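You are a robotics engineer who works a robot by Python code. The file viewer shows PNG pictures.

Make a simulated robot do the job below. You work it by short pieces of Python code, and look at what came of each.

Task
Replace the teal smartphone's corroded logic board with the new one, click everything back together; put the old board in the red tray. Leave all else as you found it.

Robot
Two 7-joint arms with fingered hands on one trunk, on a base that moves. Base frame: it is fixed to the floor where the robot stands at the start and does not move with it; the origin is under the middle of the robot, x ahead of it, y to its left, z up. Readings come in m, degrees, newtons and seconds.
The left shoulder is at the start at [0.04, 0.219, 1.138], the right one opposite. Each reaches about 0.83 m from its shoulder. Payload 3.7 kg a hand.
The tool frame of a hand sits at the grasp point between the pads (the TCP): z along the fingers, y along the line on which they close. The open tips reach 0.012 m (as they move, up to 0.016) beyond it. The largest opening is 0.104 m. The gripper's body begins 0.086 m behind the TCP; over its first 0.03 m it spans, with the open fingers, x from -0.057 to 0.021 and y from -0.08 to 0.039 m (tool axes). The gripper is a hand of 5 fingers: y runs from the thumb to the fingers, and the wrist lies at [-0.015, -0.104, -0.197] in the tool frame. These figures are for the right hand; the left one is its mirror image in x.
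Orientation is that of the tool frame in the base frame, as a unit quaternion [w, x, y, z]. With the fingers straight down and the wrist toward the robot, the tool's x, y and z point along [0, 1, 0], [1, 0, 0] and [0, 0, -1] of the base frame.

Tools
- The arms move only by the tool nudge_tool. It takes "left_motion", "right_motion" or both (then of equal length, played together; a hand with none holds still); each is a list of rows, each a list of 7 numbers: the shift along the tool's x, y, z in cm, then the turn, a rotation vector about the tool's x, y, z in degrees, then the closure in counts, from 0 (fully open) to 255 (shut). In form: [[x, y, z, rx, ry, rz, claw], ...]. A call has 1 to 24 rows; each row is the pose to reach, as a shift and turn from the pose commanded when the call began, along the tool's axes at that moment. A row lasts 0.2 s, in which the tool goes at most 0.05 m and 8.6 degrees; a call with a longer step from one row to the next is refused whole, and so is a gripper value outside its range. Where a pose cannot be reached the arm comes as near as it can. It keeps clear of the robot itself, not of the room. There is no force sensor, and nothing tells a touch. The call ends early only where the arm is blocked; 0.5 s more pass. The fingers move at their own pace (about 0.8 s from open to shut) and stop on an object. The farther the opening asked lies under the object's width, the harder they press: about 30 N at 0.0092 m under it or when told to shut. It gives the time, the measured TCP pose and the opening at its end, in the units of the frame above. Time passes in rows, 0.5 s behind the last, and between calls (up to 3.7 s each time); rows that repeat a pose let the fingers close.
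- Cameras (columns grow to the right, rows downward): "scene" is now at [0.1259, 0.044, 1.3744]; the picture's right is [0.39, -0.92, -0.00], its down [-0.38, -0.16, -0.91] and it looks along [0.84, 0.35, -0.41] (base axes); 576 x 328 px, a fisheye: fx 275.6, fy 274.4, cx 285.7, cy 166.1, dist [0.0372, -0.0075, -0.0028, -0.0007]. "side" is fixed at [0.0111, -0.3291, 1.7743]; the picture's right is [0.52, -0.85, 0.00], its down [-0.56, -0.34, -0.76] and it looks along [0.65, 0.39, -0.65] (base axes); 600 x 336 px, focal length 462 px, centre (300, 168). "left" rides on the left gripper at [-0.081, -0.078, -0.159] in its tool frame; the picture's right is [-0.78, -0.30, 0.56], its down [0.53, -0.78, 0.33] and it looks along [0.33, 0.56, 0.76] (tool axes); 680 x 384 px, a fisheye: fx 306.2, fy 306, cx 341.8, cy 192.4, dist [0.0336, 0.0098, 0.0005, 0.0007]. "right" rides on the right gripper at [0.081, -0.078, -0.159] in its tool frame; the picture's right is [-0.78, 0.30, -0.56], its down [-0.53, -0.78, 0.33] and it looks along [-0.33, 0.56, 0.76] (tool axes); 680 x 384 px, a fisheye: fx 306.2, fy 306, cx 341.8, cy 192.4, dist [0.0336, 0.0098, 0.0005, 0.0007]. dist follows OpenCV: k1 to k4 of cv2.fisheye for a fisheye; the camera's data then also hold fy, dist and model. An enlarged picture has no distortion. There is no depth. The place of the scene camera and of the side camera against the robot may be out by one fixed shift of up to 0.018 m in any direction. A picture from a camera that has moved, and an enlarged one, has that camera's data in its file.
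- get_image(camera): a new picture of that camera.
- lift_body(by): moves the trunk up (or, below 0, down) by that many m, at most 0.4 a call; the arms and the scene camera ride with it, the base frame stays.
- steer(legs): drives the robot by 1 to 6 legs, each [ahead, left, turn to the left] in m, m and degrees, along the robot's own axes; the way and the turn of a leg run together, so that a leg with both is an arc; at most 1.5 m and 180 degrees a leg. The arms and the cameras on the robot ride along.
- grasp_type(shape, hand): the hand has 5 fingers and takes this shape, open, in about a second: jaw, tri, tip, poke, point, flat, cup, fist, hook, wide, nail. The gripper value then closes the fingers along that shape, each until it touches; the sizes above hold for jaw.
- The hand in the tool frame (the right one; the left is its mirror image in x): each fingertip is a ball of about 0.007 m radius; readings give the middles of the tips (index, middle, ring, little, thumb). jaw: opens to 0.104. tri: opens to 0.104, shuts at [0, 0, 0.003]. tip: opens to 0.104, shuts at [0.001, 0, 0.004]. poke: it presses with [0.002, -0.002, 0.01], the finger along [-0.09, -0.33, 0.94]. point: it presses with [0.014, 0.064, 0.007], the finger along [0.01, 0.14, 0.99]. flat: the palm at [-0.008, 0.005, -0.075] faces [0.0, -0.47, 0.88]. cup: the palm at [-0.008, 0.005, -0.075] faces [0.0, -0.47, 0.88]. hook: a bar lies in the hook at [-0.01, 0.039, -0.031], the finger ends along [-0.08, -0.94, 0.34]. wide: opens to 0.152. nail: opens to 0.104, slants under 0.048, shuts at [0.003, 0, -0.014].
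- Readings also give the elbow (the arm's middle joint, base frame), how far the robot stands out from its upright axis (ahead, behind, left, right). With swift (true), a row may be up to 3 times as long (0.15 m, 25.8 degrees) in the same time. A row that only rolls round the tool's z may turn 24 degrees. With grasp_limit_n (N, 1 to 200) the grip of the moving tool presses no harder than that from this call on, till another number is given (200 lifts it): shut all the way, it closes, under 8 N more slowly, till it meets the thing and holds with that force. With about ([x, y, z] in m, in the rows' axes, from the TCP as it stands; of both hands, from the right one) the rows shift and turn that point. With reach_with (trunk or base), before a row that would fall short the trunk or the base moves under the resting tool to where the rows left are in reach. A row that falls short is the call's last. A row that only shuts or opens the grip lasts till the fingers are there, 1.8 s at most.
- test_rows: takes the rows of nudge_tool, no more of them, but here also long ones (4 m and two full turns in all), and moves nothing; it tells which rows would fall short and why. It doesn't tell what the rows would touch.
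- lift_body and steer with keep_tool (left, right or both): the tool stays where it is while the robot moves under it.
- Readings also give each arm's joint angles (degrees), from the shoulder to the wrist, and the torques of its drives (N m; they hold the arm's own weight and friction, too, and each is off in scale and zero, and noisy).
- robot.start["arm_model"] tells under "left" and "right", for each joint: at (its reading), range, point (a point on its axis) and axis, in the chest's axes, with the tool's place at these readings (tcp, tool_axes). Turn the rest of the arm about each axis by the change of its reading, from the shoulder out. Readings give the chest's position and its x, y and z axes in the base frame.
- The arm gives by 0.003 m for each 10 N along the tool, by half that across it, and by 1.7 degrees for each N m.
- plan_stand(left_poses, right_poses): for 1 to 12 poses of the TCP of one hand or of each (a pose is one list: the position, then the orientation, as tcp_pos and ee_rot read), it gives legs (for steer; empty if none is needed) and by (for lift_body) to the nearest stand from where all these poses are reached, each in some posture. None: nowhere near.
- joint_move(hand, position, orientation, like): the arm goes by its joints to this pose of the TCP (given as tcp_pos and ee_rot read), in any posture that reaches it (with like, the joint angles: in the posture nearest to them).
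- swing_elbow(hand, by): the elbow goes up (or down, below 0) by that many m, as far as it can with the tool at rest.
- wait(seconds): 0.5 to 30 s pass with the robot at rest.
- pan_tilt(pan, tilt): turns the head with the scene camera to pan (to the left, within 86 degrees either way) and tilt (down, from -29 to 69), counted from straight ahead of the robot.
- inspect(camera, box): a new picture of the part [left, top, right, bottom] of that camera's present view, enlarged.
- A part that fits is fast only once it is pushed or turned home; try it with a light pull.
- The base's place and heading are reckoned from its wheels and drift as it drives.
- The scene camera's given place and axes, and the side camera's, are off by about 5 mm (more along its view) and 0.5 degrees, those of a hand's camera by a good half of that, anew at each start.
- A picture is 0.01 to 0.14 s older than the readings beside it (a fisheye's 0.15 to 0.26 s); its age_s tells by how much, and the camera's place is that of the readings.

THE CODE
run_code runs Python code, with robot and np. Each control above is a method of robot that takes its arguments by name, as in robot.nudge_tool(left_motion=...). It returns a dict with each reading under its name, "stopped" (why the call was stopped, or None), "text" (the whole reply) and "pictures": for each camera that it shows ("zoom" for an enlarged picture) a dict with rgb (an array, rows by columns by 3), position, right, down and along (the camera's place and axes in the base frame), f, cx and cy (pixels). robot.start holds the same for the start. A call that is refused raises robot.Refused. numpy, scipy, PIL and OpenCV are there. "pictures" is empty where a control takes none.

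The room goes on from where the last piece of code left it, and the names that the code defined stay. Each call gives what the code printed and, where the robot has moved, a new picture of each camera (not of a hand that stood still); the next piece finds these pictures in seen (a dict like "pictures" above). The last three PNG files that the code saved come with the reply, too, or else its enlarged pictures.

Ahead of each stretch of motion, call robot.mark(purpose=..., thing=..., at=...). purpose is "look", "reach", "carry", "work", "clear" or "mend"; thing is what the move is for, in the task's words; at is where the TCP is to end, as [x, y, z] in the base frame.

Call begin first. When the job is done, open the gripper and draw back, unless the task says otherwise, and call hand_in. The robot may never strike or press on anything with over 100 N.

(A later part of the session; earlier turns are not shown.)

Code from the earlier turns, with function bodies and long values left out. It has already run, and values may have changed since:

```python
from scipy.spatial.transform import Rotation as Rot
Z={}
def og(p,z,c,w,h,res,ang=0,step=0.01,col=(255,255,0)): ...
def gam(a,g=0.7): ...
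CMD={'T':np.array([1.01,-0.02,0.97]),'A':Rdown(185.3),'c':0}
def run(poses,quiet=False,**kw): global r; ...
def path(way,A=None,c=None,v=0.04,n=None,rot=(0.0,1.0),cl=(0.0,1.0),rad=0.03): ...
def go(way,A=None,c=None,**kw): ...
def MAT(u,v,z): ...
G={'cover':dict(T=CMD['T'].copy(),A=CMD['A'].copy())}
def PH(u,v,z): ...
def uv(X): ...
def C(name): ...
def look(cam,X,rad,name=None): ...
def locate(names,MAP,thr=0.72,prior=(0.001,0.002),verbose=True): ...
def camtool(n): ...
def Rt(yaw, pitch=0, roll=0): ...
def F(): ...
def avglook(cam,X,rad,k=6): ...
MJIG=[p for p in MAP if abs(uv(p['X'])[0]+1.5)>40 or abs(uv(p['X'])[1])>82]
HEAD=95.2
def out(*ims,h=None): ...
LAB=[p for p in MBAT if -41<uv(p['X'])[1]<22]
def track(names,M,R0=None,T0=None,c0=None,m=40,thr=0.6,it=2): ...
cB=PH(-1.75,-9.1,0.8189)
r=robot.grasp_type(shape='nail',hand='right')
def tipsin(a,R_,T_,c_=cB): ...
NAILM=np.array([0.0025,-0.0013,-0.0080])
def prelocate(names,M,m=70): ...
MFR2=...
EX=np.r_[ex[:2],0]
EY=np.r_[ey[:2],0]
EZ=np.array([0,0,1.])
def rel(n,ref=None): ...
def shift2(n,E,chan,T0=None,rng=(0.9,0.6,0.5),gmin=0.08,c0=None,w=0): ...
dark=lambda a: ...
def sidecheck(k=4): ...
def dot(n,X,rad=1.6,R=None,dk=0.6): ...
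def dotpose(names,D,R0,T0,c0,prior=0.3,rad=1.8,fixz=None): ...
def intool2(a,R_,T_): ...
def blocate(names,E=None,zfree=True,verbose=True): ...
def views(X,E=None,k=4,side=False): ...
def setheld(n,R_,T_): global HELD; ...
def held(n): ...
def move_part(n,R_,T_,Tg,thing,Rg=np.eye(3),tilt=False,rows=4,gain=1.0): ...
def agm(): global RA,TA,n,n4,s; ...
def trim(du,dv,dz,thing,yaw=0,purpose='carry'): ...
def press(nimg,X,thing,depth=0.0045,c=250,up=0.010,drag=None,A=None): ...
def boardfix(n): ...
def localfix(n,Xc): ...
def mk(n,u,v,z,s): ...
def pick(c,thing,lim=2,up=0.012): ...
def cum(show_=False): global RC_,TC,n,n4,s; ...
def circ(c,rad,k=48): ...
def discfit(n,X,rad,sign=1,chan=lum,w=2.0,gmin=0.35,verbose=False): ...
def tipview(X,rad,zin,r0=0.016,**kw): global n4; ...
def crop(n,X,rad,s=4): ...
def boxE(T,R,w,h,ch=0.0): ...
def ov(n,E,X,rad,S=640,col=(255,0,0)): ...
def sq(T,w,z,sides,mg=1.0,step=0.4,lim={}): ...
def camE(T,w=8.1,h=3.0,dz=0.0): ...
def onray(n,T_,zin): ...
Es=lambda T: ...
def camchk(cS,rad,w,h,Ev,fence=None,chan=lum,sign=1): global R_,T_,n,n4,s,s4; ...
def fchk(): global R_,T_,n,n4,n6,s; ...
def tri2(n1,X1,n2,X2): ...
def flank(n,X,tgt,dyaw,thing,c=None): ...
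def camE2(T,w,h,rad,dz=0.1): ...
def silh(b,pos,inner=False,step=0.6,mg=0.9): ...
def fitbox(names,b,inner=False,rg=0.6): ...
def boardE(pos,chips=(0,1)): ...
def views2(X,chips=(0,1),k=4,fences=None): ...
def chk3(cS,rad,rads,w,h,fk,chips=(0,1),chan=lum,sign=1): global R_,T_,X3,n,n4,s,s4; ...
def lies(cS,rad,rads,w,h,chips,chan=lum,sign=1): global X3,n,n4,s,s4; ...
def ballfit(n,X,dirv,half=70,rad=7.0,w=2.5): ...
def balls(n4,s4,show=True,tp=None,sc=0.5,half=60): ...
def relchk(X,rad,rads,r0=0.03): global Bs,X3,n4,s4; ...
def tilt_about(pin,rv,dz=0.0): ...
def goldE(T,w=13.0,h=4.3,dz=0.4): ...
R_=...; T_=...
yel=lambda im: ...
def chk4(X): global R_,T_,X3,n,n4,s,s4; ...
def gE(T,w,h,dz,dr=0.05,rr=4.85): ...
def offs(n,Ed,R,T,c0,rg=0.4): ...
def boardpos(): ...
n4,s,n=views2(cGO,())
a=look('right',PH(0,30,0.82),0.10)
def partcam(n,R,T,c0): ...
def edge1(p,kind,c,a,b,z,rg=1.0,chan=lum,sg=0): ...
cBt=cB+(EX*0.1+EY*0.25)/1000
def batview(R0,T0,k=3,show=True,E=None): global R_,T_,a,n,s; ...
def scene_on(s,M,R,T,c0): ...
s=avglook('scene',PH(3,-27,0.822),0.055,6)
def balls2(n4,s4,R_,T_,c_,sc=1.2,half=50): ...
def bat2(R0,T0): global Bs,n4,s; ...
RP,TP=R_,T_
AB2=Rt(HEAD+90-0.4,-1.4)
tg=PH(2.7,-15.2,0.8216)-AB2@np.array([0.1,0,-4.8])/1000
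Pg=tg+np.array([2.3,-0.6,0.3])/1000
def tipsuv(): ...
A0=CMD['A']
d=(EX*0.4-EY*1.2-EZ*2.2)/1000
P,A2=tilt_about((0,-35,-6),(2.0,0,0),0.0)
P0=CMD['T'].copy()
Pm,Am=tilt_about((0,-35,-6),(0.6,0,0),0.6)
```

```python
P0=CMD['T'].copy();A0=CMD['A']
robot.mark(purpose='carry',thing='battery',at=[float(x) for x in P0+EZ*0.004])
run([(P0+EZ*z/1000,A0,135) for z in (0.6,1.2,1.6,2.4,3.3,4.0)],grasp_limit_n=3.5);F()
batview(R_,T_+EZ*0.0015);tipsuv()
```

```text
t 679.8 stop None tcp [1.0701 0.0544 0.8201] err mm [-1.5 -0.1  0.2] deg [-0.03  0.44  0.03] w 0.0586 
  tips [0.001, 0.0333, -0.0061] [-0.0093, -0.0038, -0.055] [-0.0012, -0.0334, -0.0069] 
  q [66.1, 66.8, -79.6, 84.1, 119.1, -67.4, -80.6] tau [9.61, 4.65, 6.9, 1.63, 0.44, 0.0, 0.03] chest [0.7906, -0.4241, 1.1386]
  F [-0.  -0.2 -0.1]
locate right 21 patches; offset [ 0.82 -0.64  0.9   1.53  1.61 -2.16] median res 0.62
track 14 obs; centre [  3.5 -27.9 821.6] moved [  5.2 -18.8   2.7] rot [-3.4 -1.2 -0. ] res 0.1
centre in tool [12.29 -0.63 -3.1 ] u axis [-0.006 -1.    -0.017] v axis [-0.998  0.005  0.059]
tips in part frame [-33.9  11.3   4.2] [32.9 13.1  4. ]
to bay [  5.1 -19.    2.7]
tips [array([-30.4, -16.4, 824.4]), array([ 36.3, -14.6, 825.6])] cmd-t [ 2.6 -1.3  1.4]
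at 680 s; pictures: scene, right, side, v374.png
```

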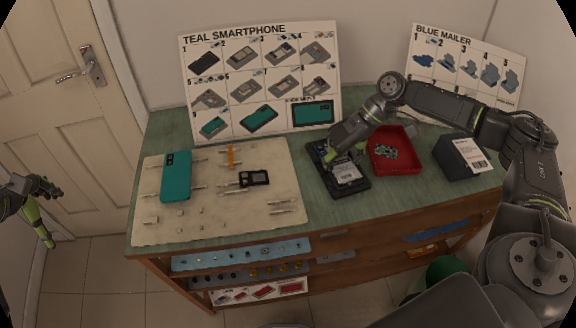

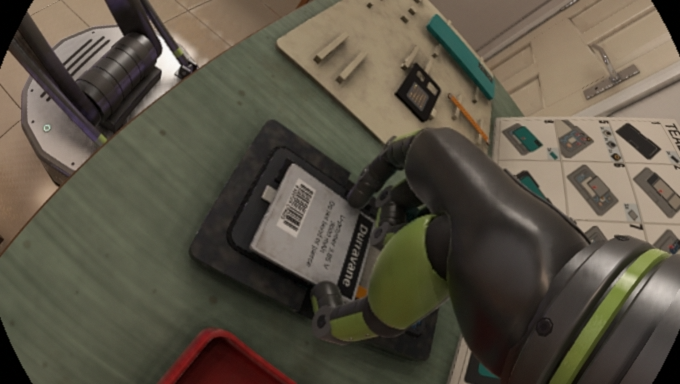

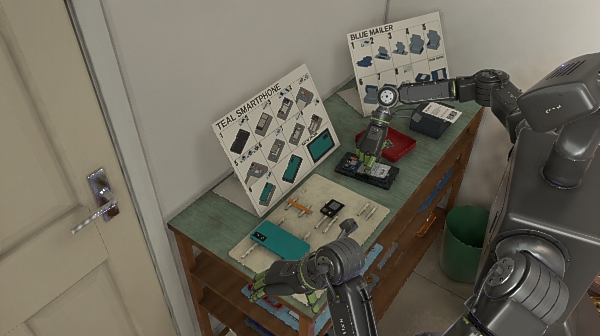

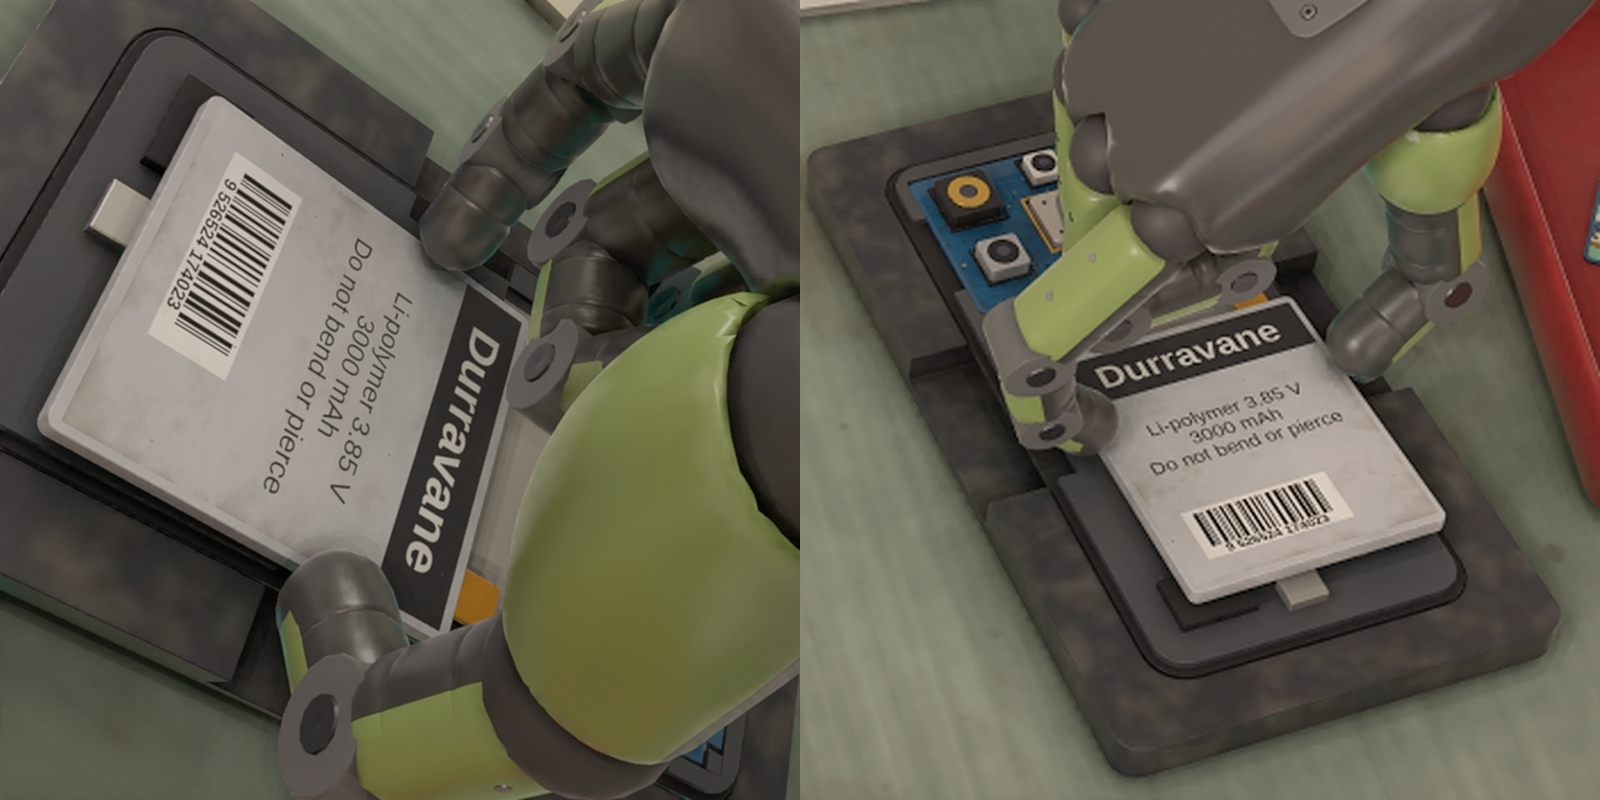

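```python
P0=CMD['T'].copy();A0=CMD['A']
W=lambda u,v,z:(P0+(EX*u+EY*v+EZ*z)/1000,A0,128)
robot.mark(purpose='carry',thing='battery',at=[float(x) for x in W(-1,11,-2.6)[0]])
run([W(0,0,-1.4),W(0,0.8,-1.8),W(-0.2,2.8,-1.9),W(-0.4,5.5,-2.0),W(-0.7,8.2,-2.3),W(-0.9,10.2,-2.6),W(-1,11,-2.6)],grasp_limit_n=3.5);F()
def batfind(R0,T0s):
    global a,n,s,R_,T_
    a=look('right',PH(0,-5,0.82),0.11);n=avglook('right',PH(0,-15,0.82),0.06,3);n0=avglook('right',PH(0,35,0.816),0.05,3)
    prelocate([a,n],MJIG+MFR2);locate([a,n,n0],MJIG+MFR2,0.62,prior=(0.003,0.002))
    for T0 in T0s:
        R_,T_=track([n],LAB,R0,T0,cB)
        if T_ is not T0: break
    intool2(n,R_,T_);tipsin(n,R_,T_);print('to bay',np.round(uv(T_)-uv(cBt),2));tipsuv()
    s=avglook('scene',PH(0,5,0.82),0.08,4);out(gam(Z[n]['rgb']),gam(Z[s]['rgb']),h=800)
T0=T_.copy();batfind(R_,[T0+EY*x/1000-EZ*0.0005 for x in (10.5,8,5.5,3,0)])
```

```text
t 681.7 stop None tcp [1.0689 0.0644 0.8163] err mm [-1.1 -1.1 -1. ] deg [-0.03  0.44  0.03] w 0.0549 
  tips [0.0004, 0.0317, -0.0084] [-0.0096, -0.0032, -0.054] [0.0, -0.0325, -0.0094] 
  q [66.2, 64.7, -79.3, 81.0, 119.0, -68.3, -81.4] tau [9.6, 4.79, 6.72, 1.25, 0.48, 0.16, -0.02] chest [0.7905, -0.4241, 1.1386]
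  F [-0.4  0.5 -0.7]
locate right 20 patches; offset [ 0.63  0.12  1.33  0.5   1.45 -0.  ] median res 0.52
track 14 obs; centre [  2.  -17.9 820.5] moved [ 3.7 -8.8  1.6] rot [-1.2 -1.3  0.2] res 0.1
centre in tool [13.33 -0.47 -3.56] u axis [-0.009 -1.    -0.018] v axis [-1.     0.009  0.02 ]
tips in part frame [-32.   13.1   5.7] [32.2 12.9  5.5]
to bay [ 3.6 -9.   1.6]
tips [array([-30.1,  -4.7, 825.2]), array([ 34. ,  -4.7, 826.5])] cmd-t [ 2.9 -1.3  0.3]
at 682 s; pictures: scene, right, side, v375.png
```

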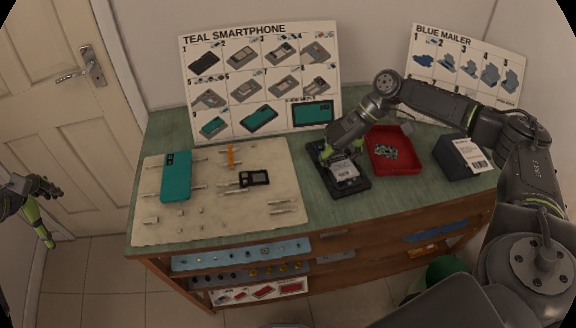

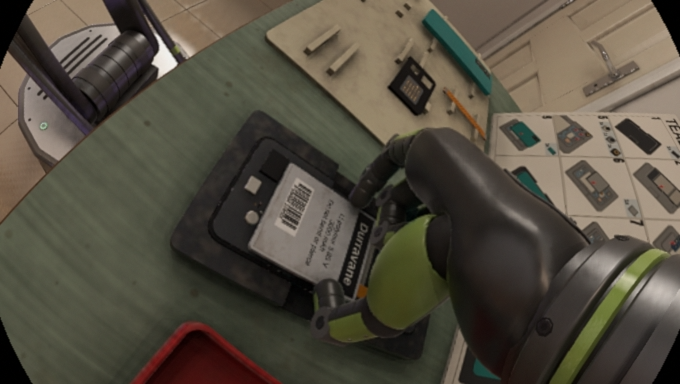

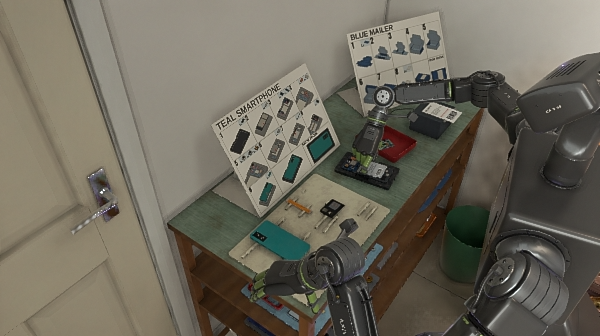

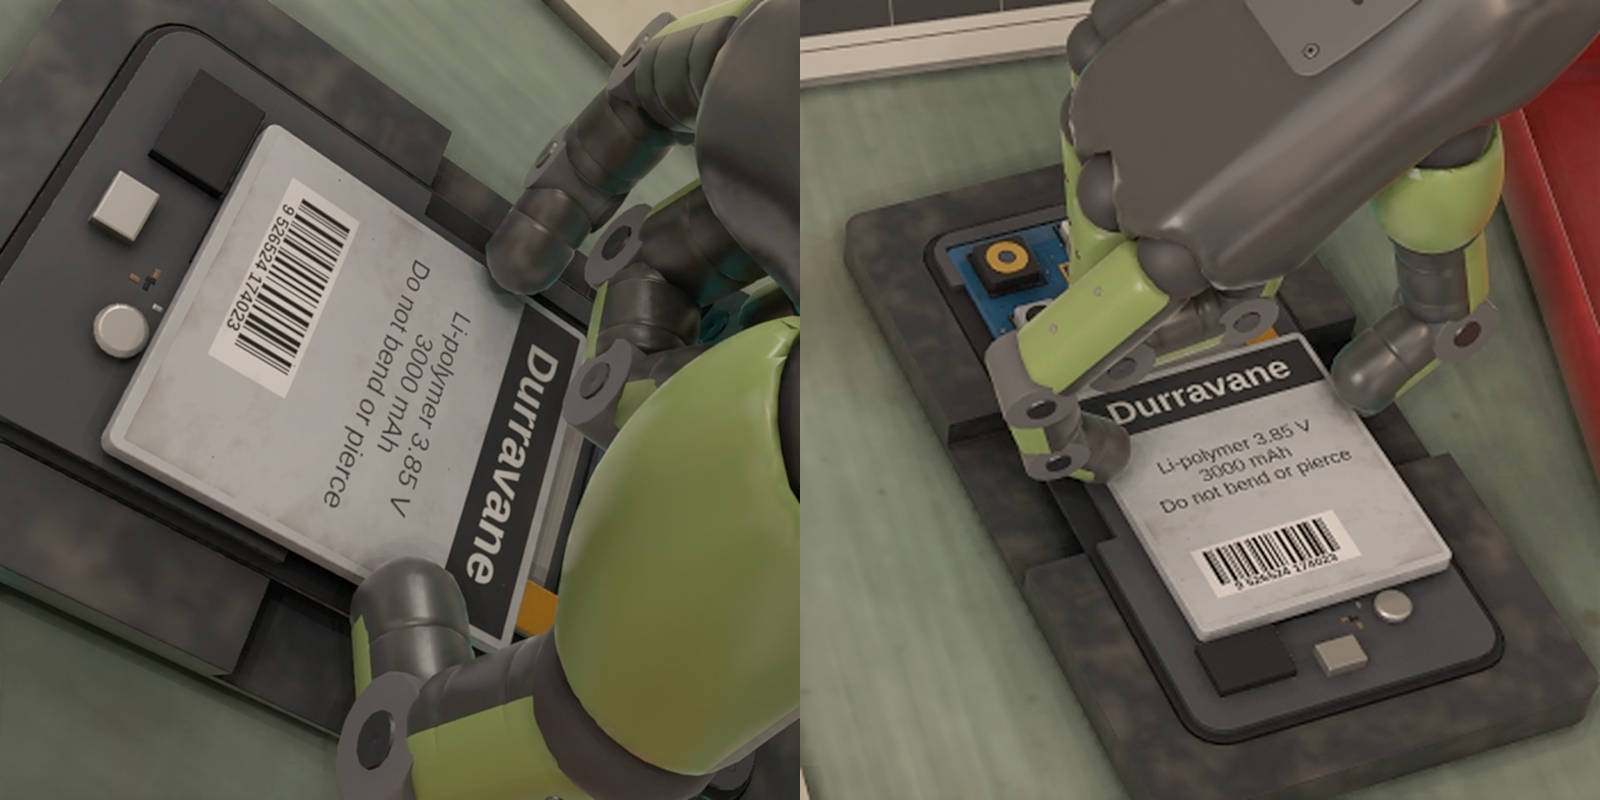

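```python
P0=CMD['T'].copy();A0=CMD['A']
robot.mark(purpose='carry',thing='battery',at=[float(x) for x in W(-1,8.8,-1.8)[0]])
run([W(0,0,-1.5),W(0,0.8,-1.7),W(-0.2,2.6,-1.7),W(-0.5,5,-1.8),W(-0.8,7.2,-1.8),W(-1,8.4,-1.8),W(-1,8.7,-1.8)],grasp_limit_n=3.5);F()
T0=T_.copy();batfind(R_,[T0+EY*x/1000-EZ*0.0002 for x in (8,5.5,3,0)])
```

```text
t 683.3 stop None tcp [1.0665 0.0729 0.8158] err mm [-2.  -1.2  0.3] deg [-0.11  0.52  0.2 ] w 0.054 
  tips [0.0, 0.0325, -0.0097] [-0.0096, -0.0032, -0.054] [-0.0002, -0.0339, -0.0115] 
  q [66.3, 63.1, -79.0, 78.6, 119.0, -69.0, -82.0] tau [9.69, 5.05, 6.43, 0.89, 0.25, 0.12, -0.08] chest [0.7903, -0.4241, 1.1386]
  F [ 0.5  0.6 -1.2]
locate right 21 patches; offset [-0.25 -2.27  1.41  0.29  0.39 -0.78] median res 0.51
track 14 obs; centre [  1.  -11.7 820.4] moved [ 2.7 -2.6  1.5] rot [-1.  -1.3  2. ] res 0.1
centre in tool [14.36 -1.56 -5.13] u axis [-0.039 -0.999 -0.02 ] v axis [-0.999  0.039  0.016]
tips in part frame [-33.4  15.6   5.5] [33.  13.2  5.9]
to bay [ 2.6 -2.8  1.5]
tips [array([-33. ,   2.9, 824.9]), array([ 33.4,   2.8, 826.9])] cmd-t [3.9 0.2 0.2]
at 683 s; pictures: scene, right, side, v376.png
```

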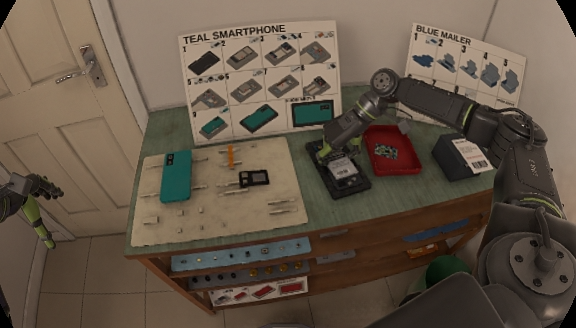

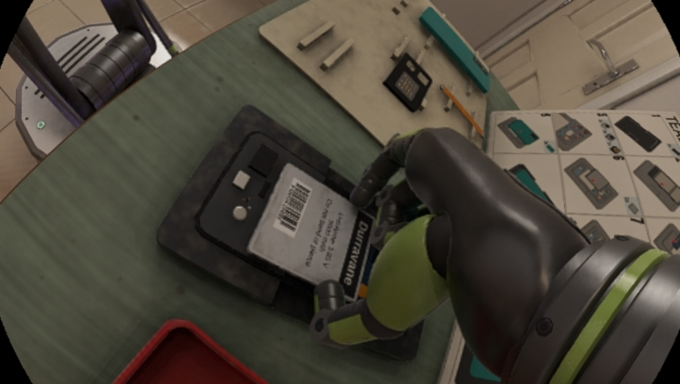

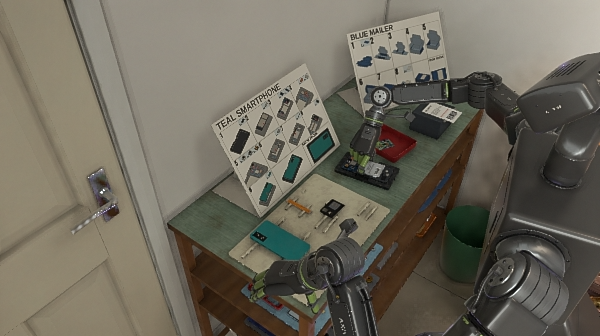

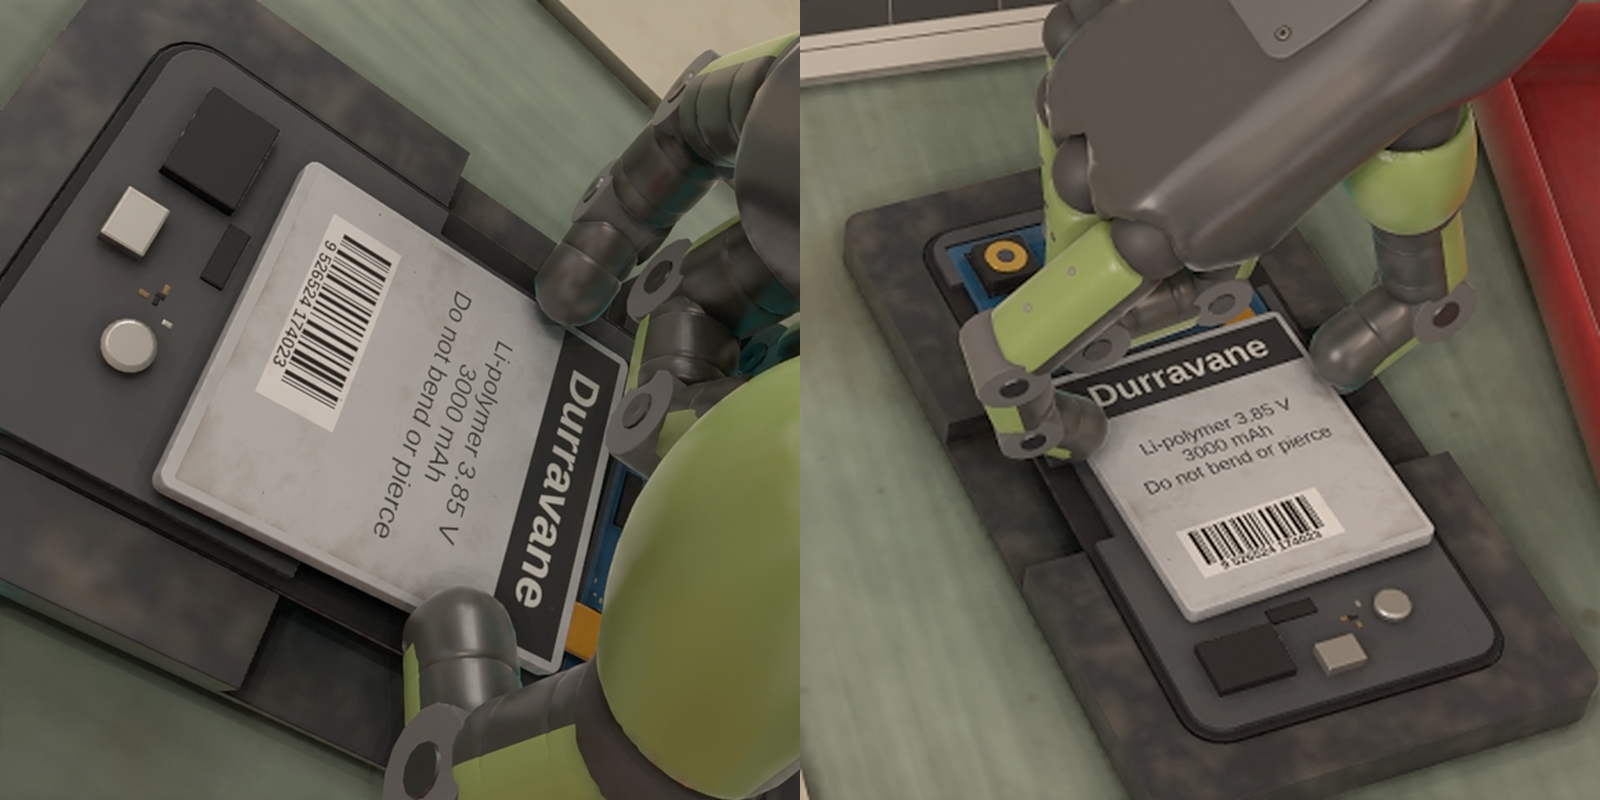

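```python
P0=CMD['T'].copy();A0=CMD['A'].copy()
def W2(u,v,z,yaw=0,pit=0,c=128):
    return (P0+(EX*u+EY*v+EZ*z)/1000,Rot.from_euler('z',yaw,degrees=True).as_matrix()@A0@Rot.from_euler('x',pit,degrees=True).as_matrix(),c)
robot.mark(purpose='carry',thing='battery',at=[float(x) for x in W2(-0.8,3.3,-1.3)[0]])
run([W2(0,0,-1.2,0,0.6),W2(0.1,0.6,-1.3,-0.5,0.6),W2(0.1,1.6,-1.3,-1.2,0.6),W2(0,2.7,-1.3,-1.9,0.6),W2(-0.2,3.3,-1.3,-2.2,0.6)],grasp_limit_n=3.5);F()
T0=T_.copy();batfind(R_,[T0+EY*x/1000 for x in (2.5,0)])
```

```text
t 684.4 stop None tcp [1.0664 0.0754 0.8134] err mm [-1.7 -2.  -0.8] deg [-0.01  0.39  0.13] w 0.054 
  tips [-0.0001, 0.033, -0.0089] [-0.0096, -0.0032, -0.054] [-0.0002, -0.0339, -0.0115] 
  q [66.3, 63.1, -79.1, 78.9, 118.0, -67.6, -79.6] tau [9.08, 4.47, 6.59, 0.54, 0.1, 0.45, -0.1] chest [0.7903, -0.4246, 1.1387]
  F [ 0.2  2.  -2.6]
locate right 20 patches; offset [  1.83   0.01   1.2    1.02  -0.01 -13.91] median res 0.44
track 14 obs; centre [  1.3  -8.9 820. ] moved [3.  0.2 1.1] rot [ 0.3 -1.3  0.9] res 0.1
centre in tool [15.35 -1.68 -5.7 ] u axis [-0.046 -0.999 -0.002] v axis [-0.999  0.046 -0.002]
tips in part frame [-34.   17.    3.2] [32.9 14.1  5.7]
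to bay [2.9 0.  1.1]
tips [array([-33. ,   7.6, 822.6]), array([ 33.8,   5.6, 826.6])] cmd-t [ 3.1 -0.4 -0.2]
at 684 s; pictures: scene, side, v377.png
```

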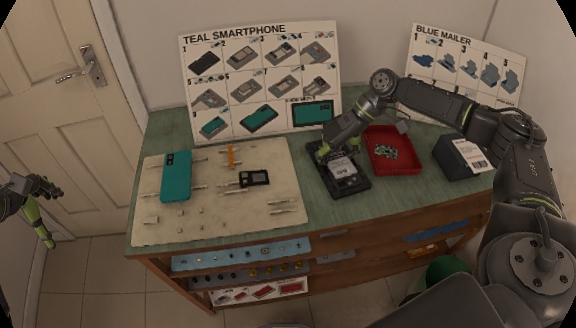

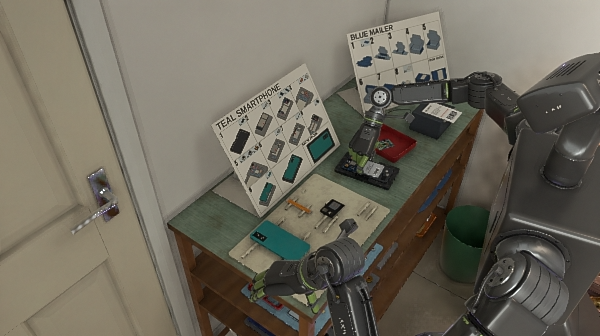

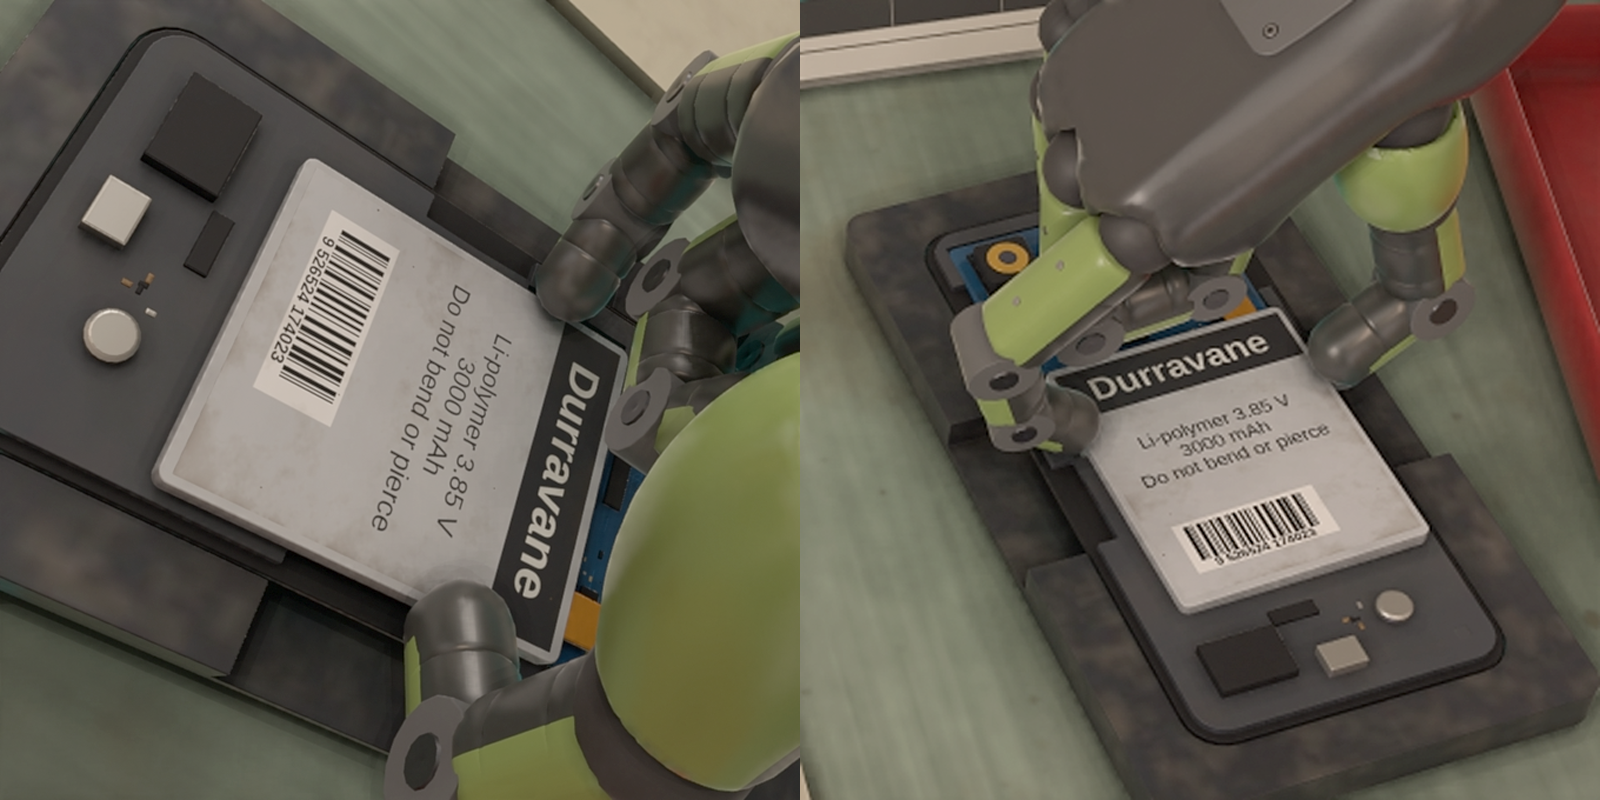

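```python
P0=CMD['T'].copy();A0=CMD['A'].copy()
robot.mark(purpose='carry',thing='battery',at=[float(x) for x in W2(-3.4,-0.2,-0.3)[0]])
run([W2(0,0,0,0,-1.8),W2(-0.6,-0.1,-0.1,-0.1,-1.8),W2(-1.6,-0.2,-0.1,-0.2,-1.8),W2(-2.7,-0.2,-0.2,-0.3,-1.8),W2(-3.4,-0.2,-0.3,-0.3,-1.8)],grasp_limit_n=3.5);F()
T0=T_.copy();batfind(R_,[T0-EX*x/1000-EZ*0.0005 for x in (2.5,0)])
```

```text
t 685.7 stop None tcp [1.0626 0.0764 0.8135] err mm [-2.1 -0.6 -0.4] deg [-0.24 -0.03 -0.06] w 0.054 
  tips [-0.0001, 0.033, -0.0089] [-0.0096, -0.0032, -0.054] [-0.0002, -0.0339, -0.0115] 
  q [65.5, 63.1, -78.5, 78.6, 119.4, -67.2, -80.2] tau [9.41, 4.38, 6.32, 1.17, 0.39, 0.12, 0.0] chest [0.7905, -0.4242, 1.1387]
  F [-0.5  0.3 -1.6]
locate right 20 patches; offset [ 0.54 -0.4  -0.04  0.53  1.03 -1.04] median res 0.42
track 14 obs; centre [ -1.6  -9.1 819.2] moved [0.1 0.  0.3] rot [ 0.1 -0.3  0.1] res 0.1
centre in tool [16.06 -1.78 -5.45] u axis [-0.053 -0.998 -0.016] v axis [-0.999  0.053 -0.005]
tips in part frame [-33.9  18.    3.9] [33.  14.6  5.4]
to bay [ 0.  -0.2  0.3]
tips [array([-35.4,   8.8, 823. ]), array([ 31.4,   5.5, 824.9])] cmd-t [ 2.5 -1.1  0.1]
at 686 s; pictures: scene, right, side, v378.png
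```

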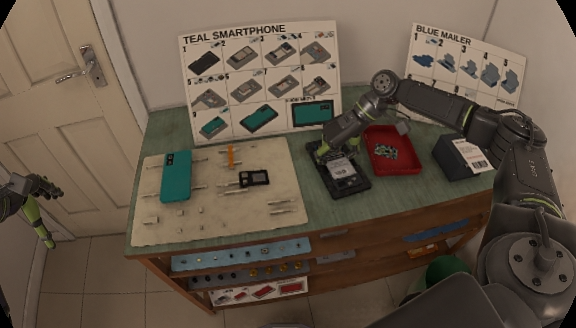

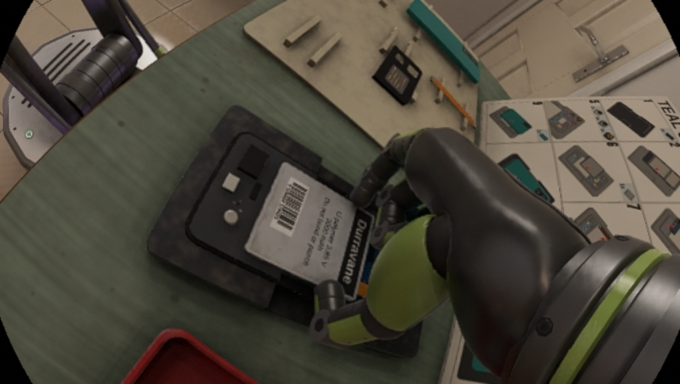

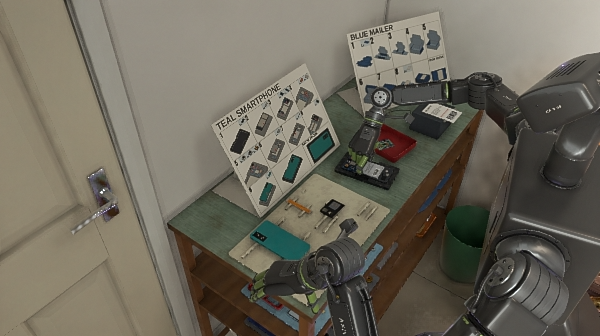

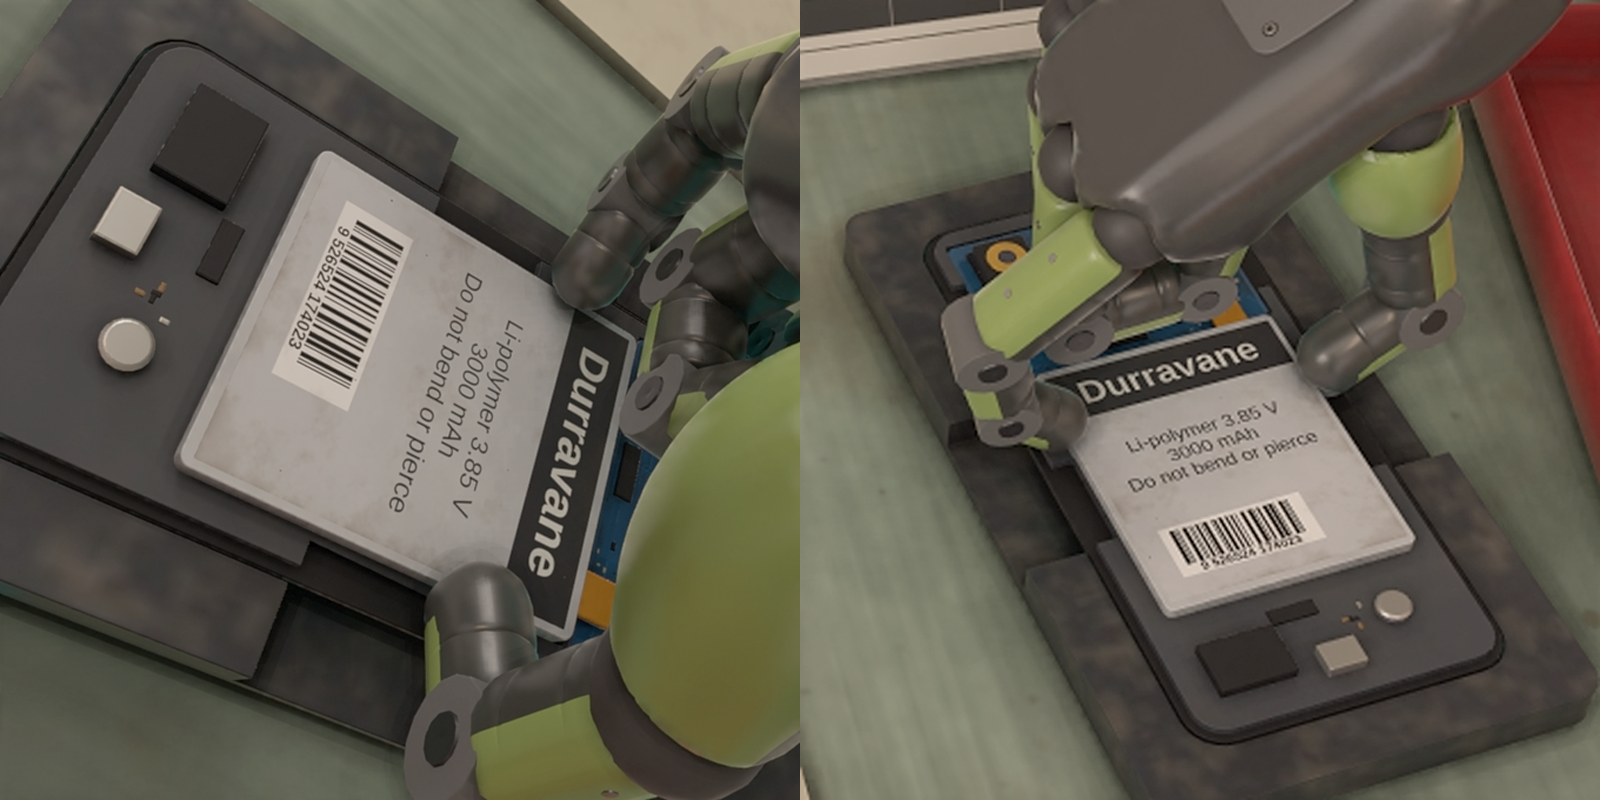

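```python
def press2(nimg,X,thing,depth,A=None,c=250,lift=0.004,nmove=4,over=0.004):
    A=CMD['A'] if A is None else A
    t,Ac=camtool(nimg);P=np.array(X)-A@NAILM+(CMD['T']-t);P0=CMD['T'].copy();top=max(P0[2]+lift,P[2]+over)
    robot.mark(purpose='work',thing=thing,at=[float(x) for x in P-EZ*depth])
    ps=path([np.r_[P0[:2],top],np.r_[P[:2],top],P+EZ*0.0015],A,c,n=nmove+2,rad=0.006,cl=(0.1,0.6))
    ps+=[(P-EZ*0.001,A,c),(P-EZ*depth*0.55,A,c),(P-EZ*depth*0.9,A,c),(P-EZ*depth,A,c),(P-EZ*depth,A,c)]
    run(ps,grasp_limit_n=5);F();return P
P=press2(n,cB+EX*0.0002,'battery',0.0075,A=Rt(HEAD+90),nmove=5)
batview(R_,T_)
```

```text
t 688.5 stop None tcp [1.0595 0.0631 0.8096] err mm [-5.7 -0.3  6.1] deg [-0.1   0.73  0.04] w 0.0156 
  tips [0.0045, 0.0118, -0.0151] [-0.0086, -0.0028, -0.0481] [0.0025, -0.0176, -0.0159] 
  q [65.5, 63.9, -80.0, 80.5, 120.0, -67.0, -82.5] tau [4.51, 5.38, 2.36, -0.07, -1.05, 0.13, -0.27] chest [0.7891, -0.4244, 1.1394]
  F [  0.9   0.8 -13.5]
locate right 25 patches; offset [-0.49 -0.07  1.67  0.25  2.9  -2.34] median res 0.51
track 4 obs; centre [ -2.2  -8.6 819.4] moved [-0.5  0.5  0.5] rot [0.5 0.5 1.4] res 0.0
centre in tool [ 2.78 -3.49 -9.19] u axis [-0.024 -1.    -0.   ] v axis [-1.     0.024 -0.008]
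tips in part frame [-15.4  -1.3   5.9] [14.1  0.   6.7]
to bay [-0.6  0.3  0.5]
at 688 s; pictures: scene, right, side, v379.png
```

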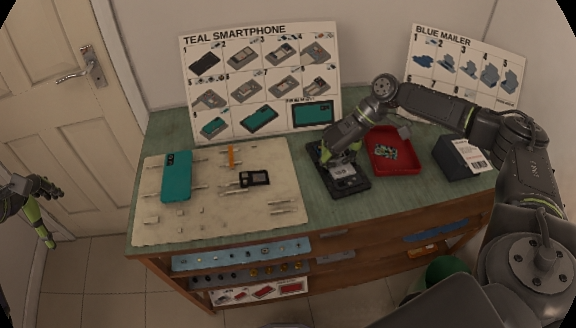

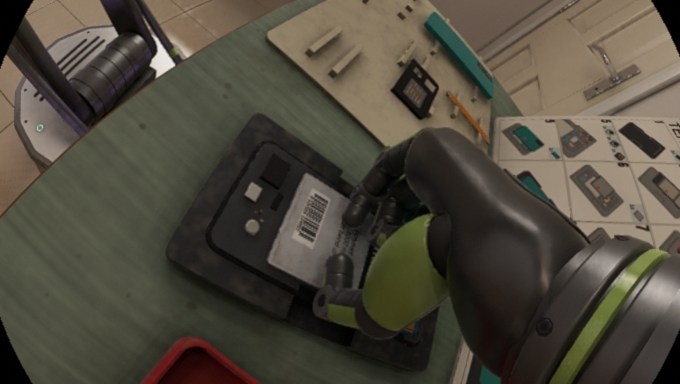

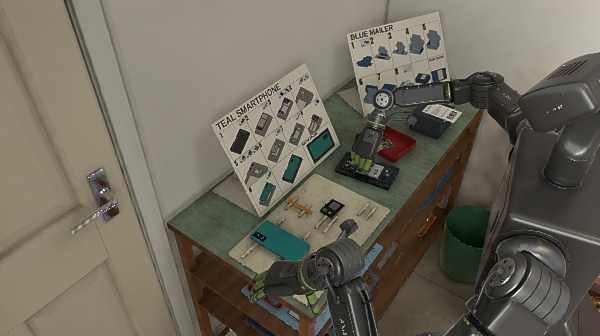

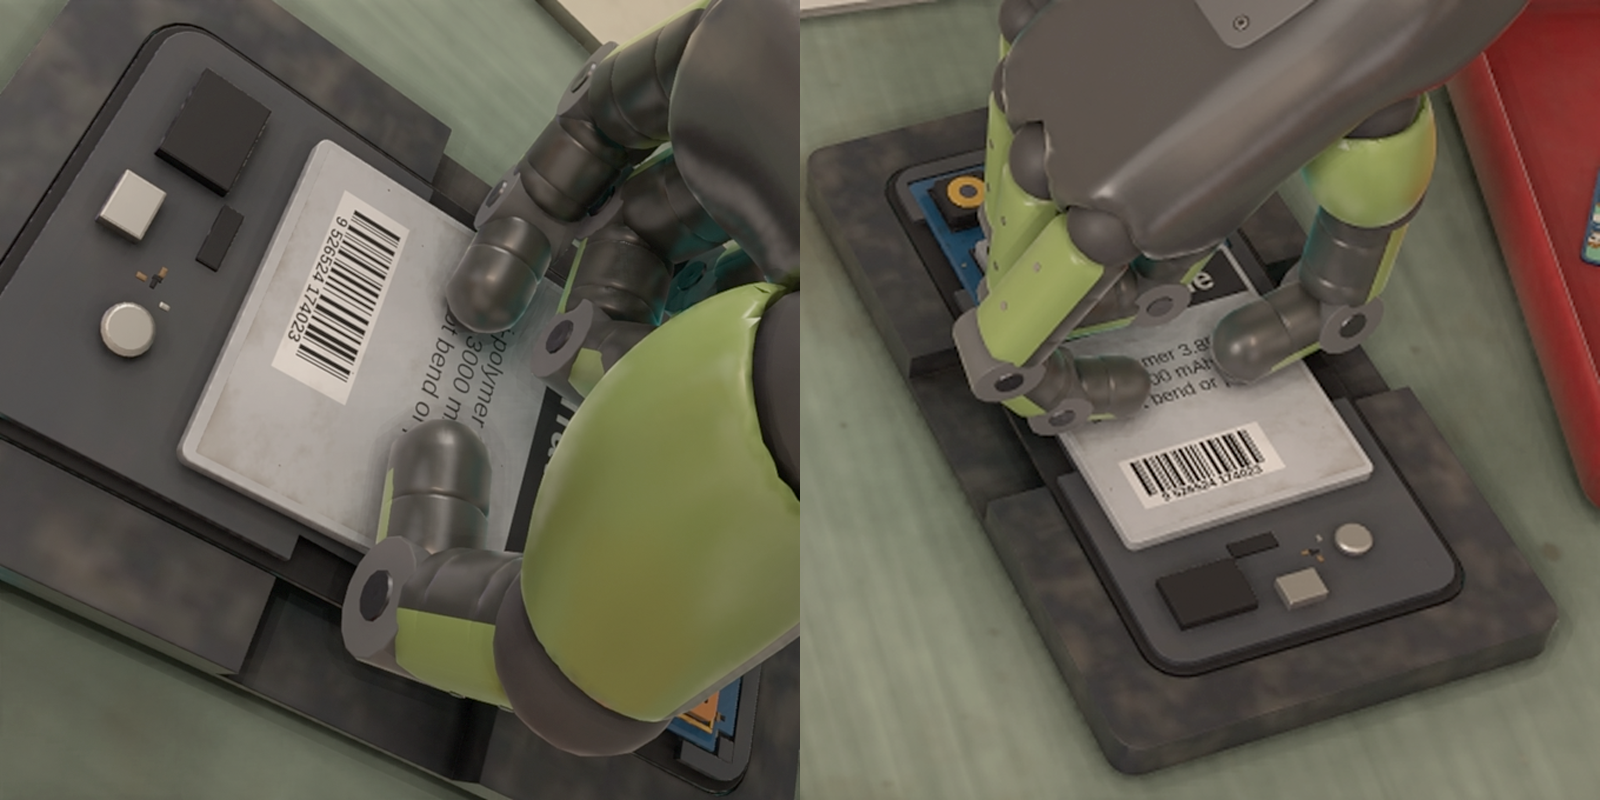

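```python
XF=MAT(48,86,0.810);print(XF,G['flex_rest'],G['flex'],G['flexplug'])
f1=avglook('scene',XF,0.075,6);f2=avglook('side',XF,0.085,8);f3=avglook('right',XF,0.06,4)
out(gam(Z[f1]['rgb']),gam(Z[f2]['rgb']),h=700)
out(og(C(f1),0.8085,MAT(48,90,0.8085),0.11,0.14,0.00015,85.3,0.01),og(C(f2),0.8085,MAT(48,90,0.8085),0.11,0.14,0.00015,85.3,0.01))
```

```text
[0.8099 0.1668 0.81  ] {'T': array([0.808 , 0.1283, 0.7988]), 'A': array([[-0.0819, -0.9965, -0.0174],
       [-0.9966,  0.0819,  0.0014],
       [ 0.    ,  0.0175, -0.9998]])} {'T': array([1.0602, 0.0659, 0.8077]), 'cam': (array([1.0574, 0.0675, 0.81  ]), array([[ 0.089 , -0.996 , -0.0007],
       [-0.996 , -0.089 ,  0.0022],
       [-0.0023,  0.0005, -1.    ]])), 'img': 'z168', 'img1': 'z167'} {'T': array([1.0767, 0.1383, 0.8163]), 'A': array([[ 0.3627, -0.9304, -0.0524],
       [-0.9312, -0.3598, -0.0578],
       [ 0.0349,  0.0697, -0.997 ]]), 'lim': 2, 'c': 240}
scaled by 0.9846
at 688 s; pictures: v380.png, v381.png
```

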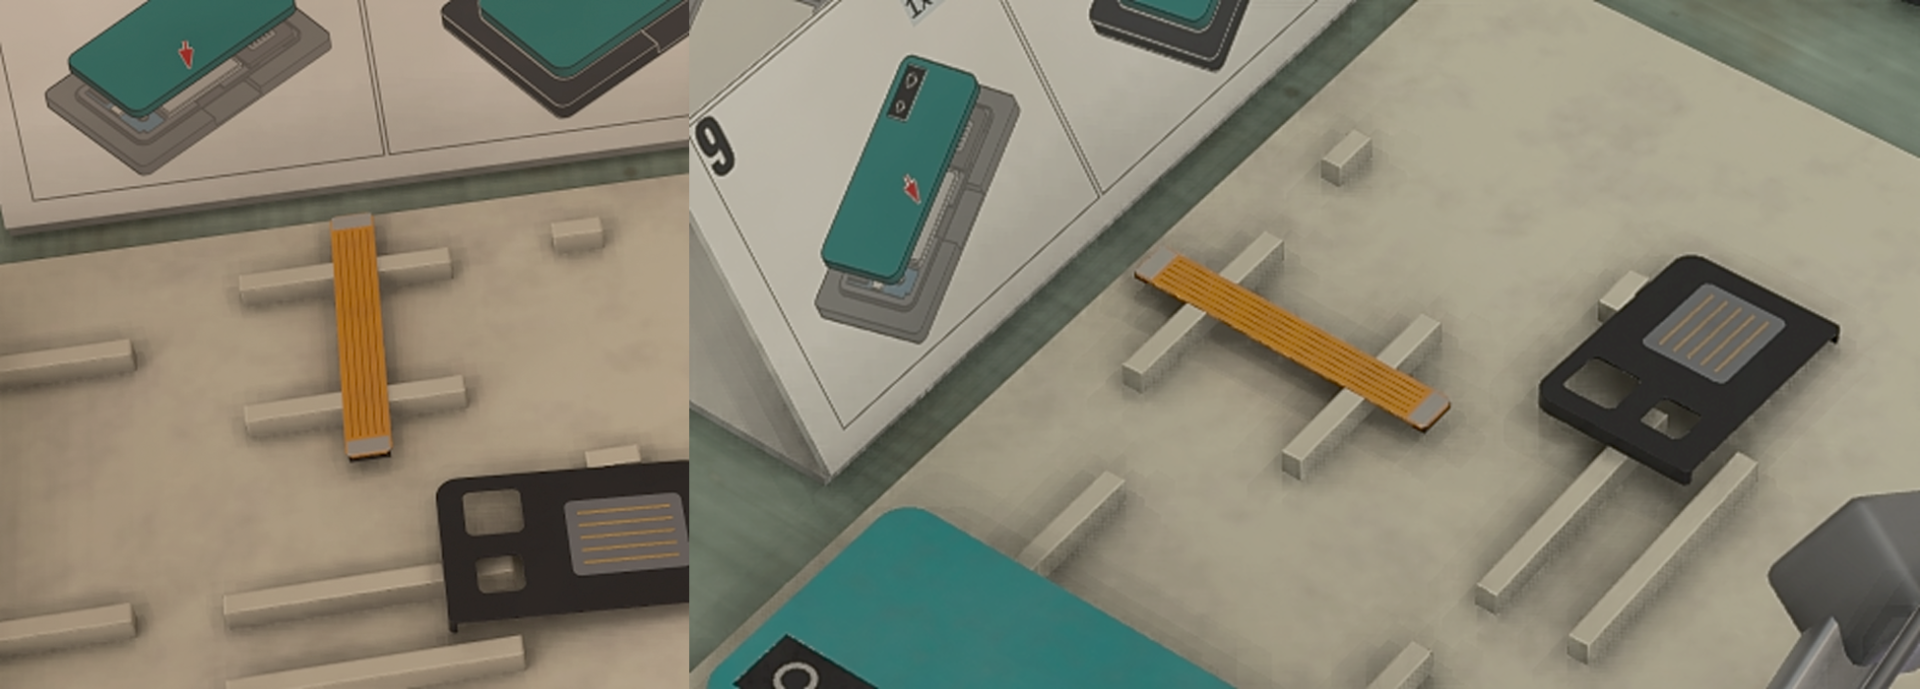

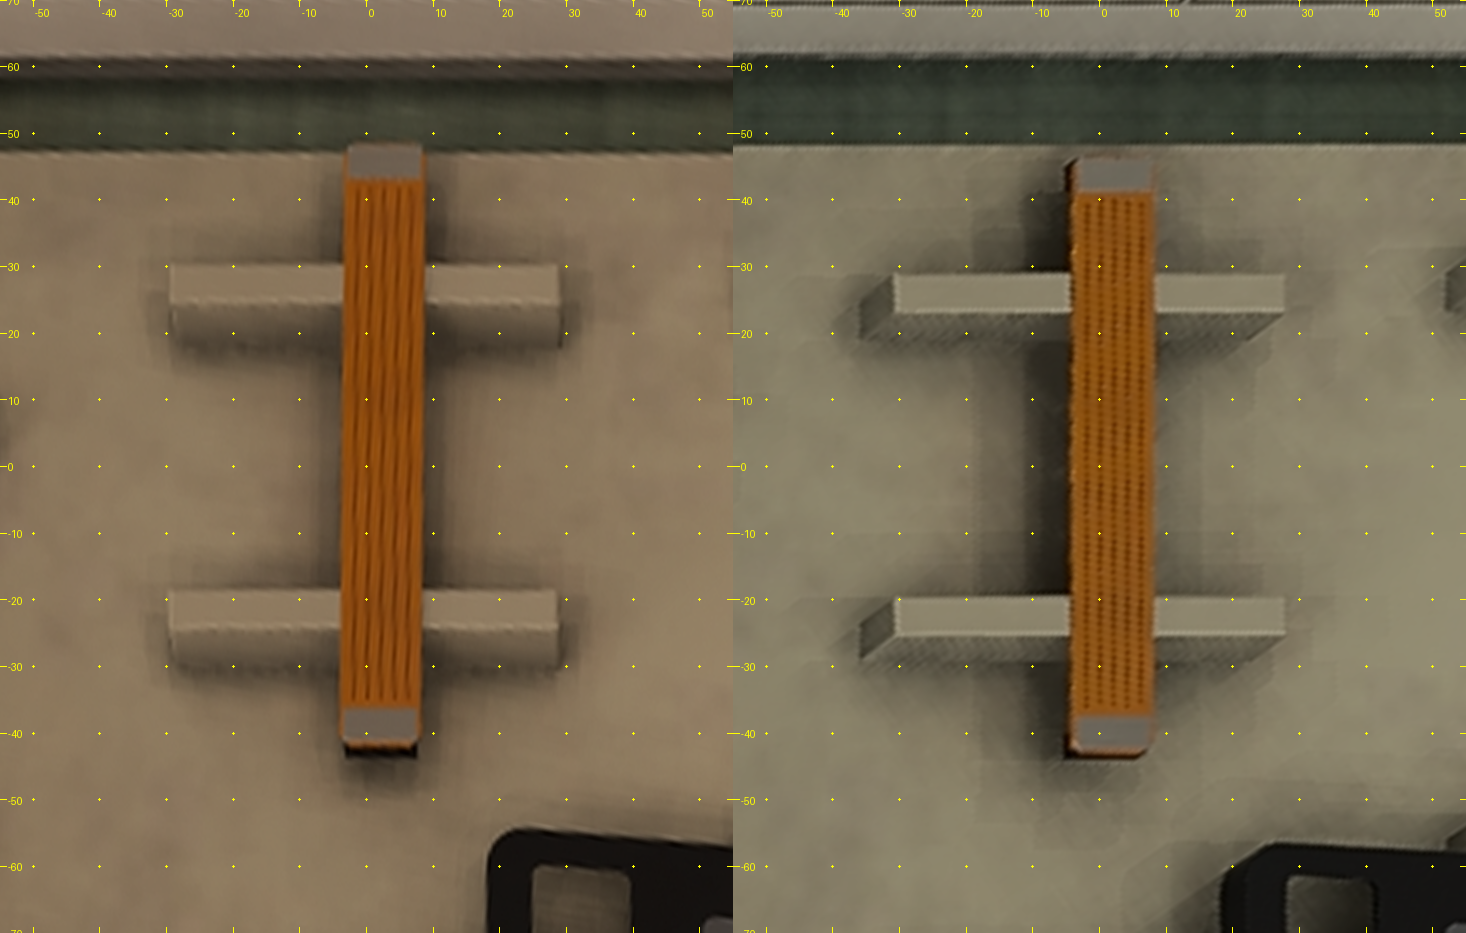

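```python
XFc=MAT(50.2,91.6,0.8099);AFx=Rt(176.0);P=XFc+[0.0004,0.0008,0];P[2]=0.8095
robot.mark(purpose='reach',thing='flex cable',at=[float(P[0]),float(P[1]),0.8025])
P0=CMD['T'].copy()
go([[P0[0],P0[1],0.848],[P[0]+0.015,P[1]-0.006,0.845],P],AFx,218,n=18,rad=0.025,rot=(0.15,0.9),cl=(0.2,0.6),grasp_limit_n=2);F()
n4=avglook('right',XFc,0.05,4);s4=avglook('scene',XFc,0.05,6);d4=avglook('side',XFc,0.06,6)
out(gam(Z[n4]['rgb']),gam(Z[s4]['rgb']),gam(Z[d4]['rgb']),h=600)
```

```text
t 693.2 stop None tcp [0.8117 0.1723 0.8087] err mm [-1.2 -0.7 -0.8] deg [-0.4   0.1  -0.13] w 0.0159 
  tips [0.003, 0.0151, -0.0142] [-0.0078, -0.0028, -0.0472] [0.0031, -0.0152, -0.0162] 
  q [74.7, 23.9, -85.1, 54.9, 111.2, -58.6, -59.5] tau [15.08, 1.11, 6.14, 2.13, 0.39, 0.36, -0.04] chest [0.7893, -0.4227, 1.1335]
  F [-0.4  1.3  1.7]
scaled by 0.8454
at 693 s; pictures: scene, right, side, v382.png
```

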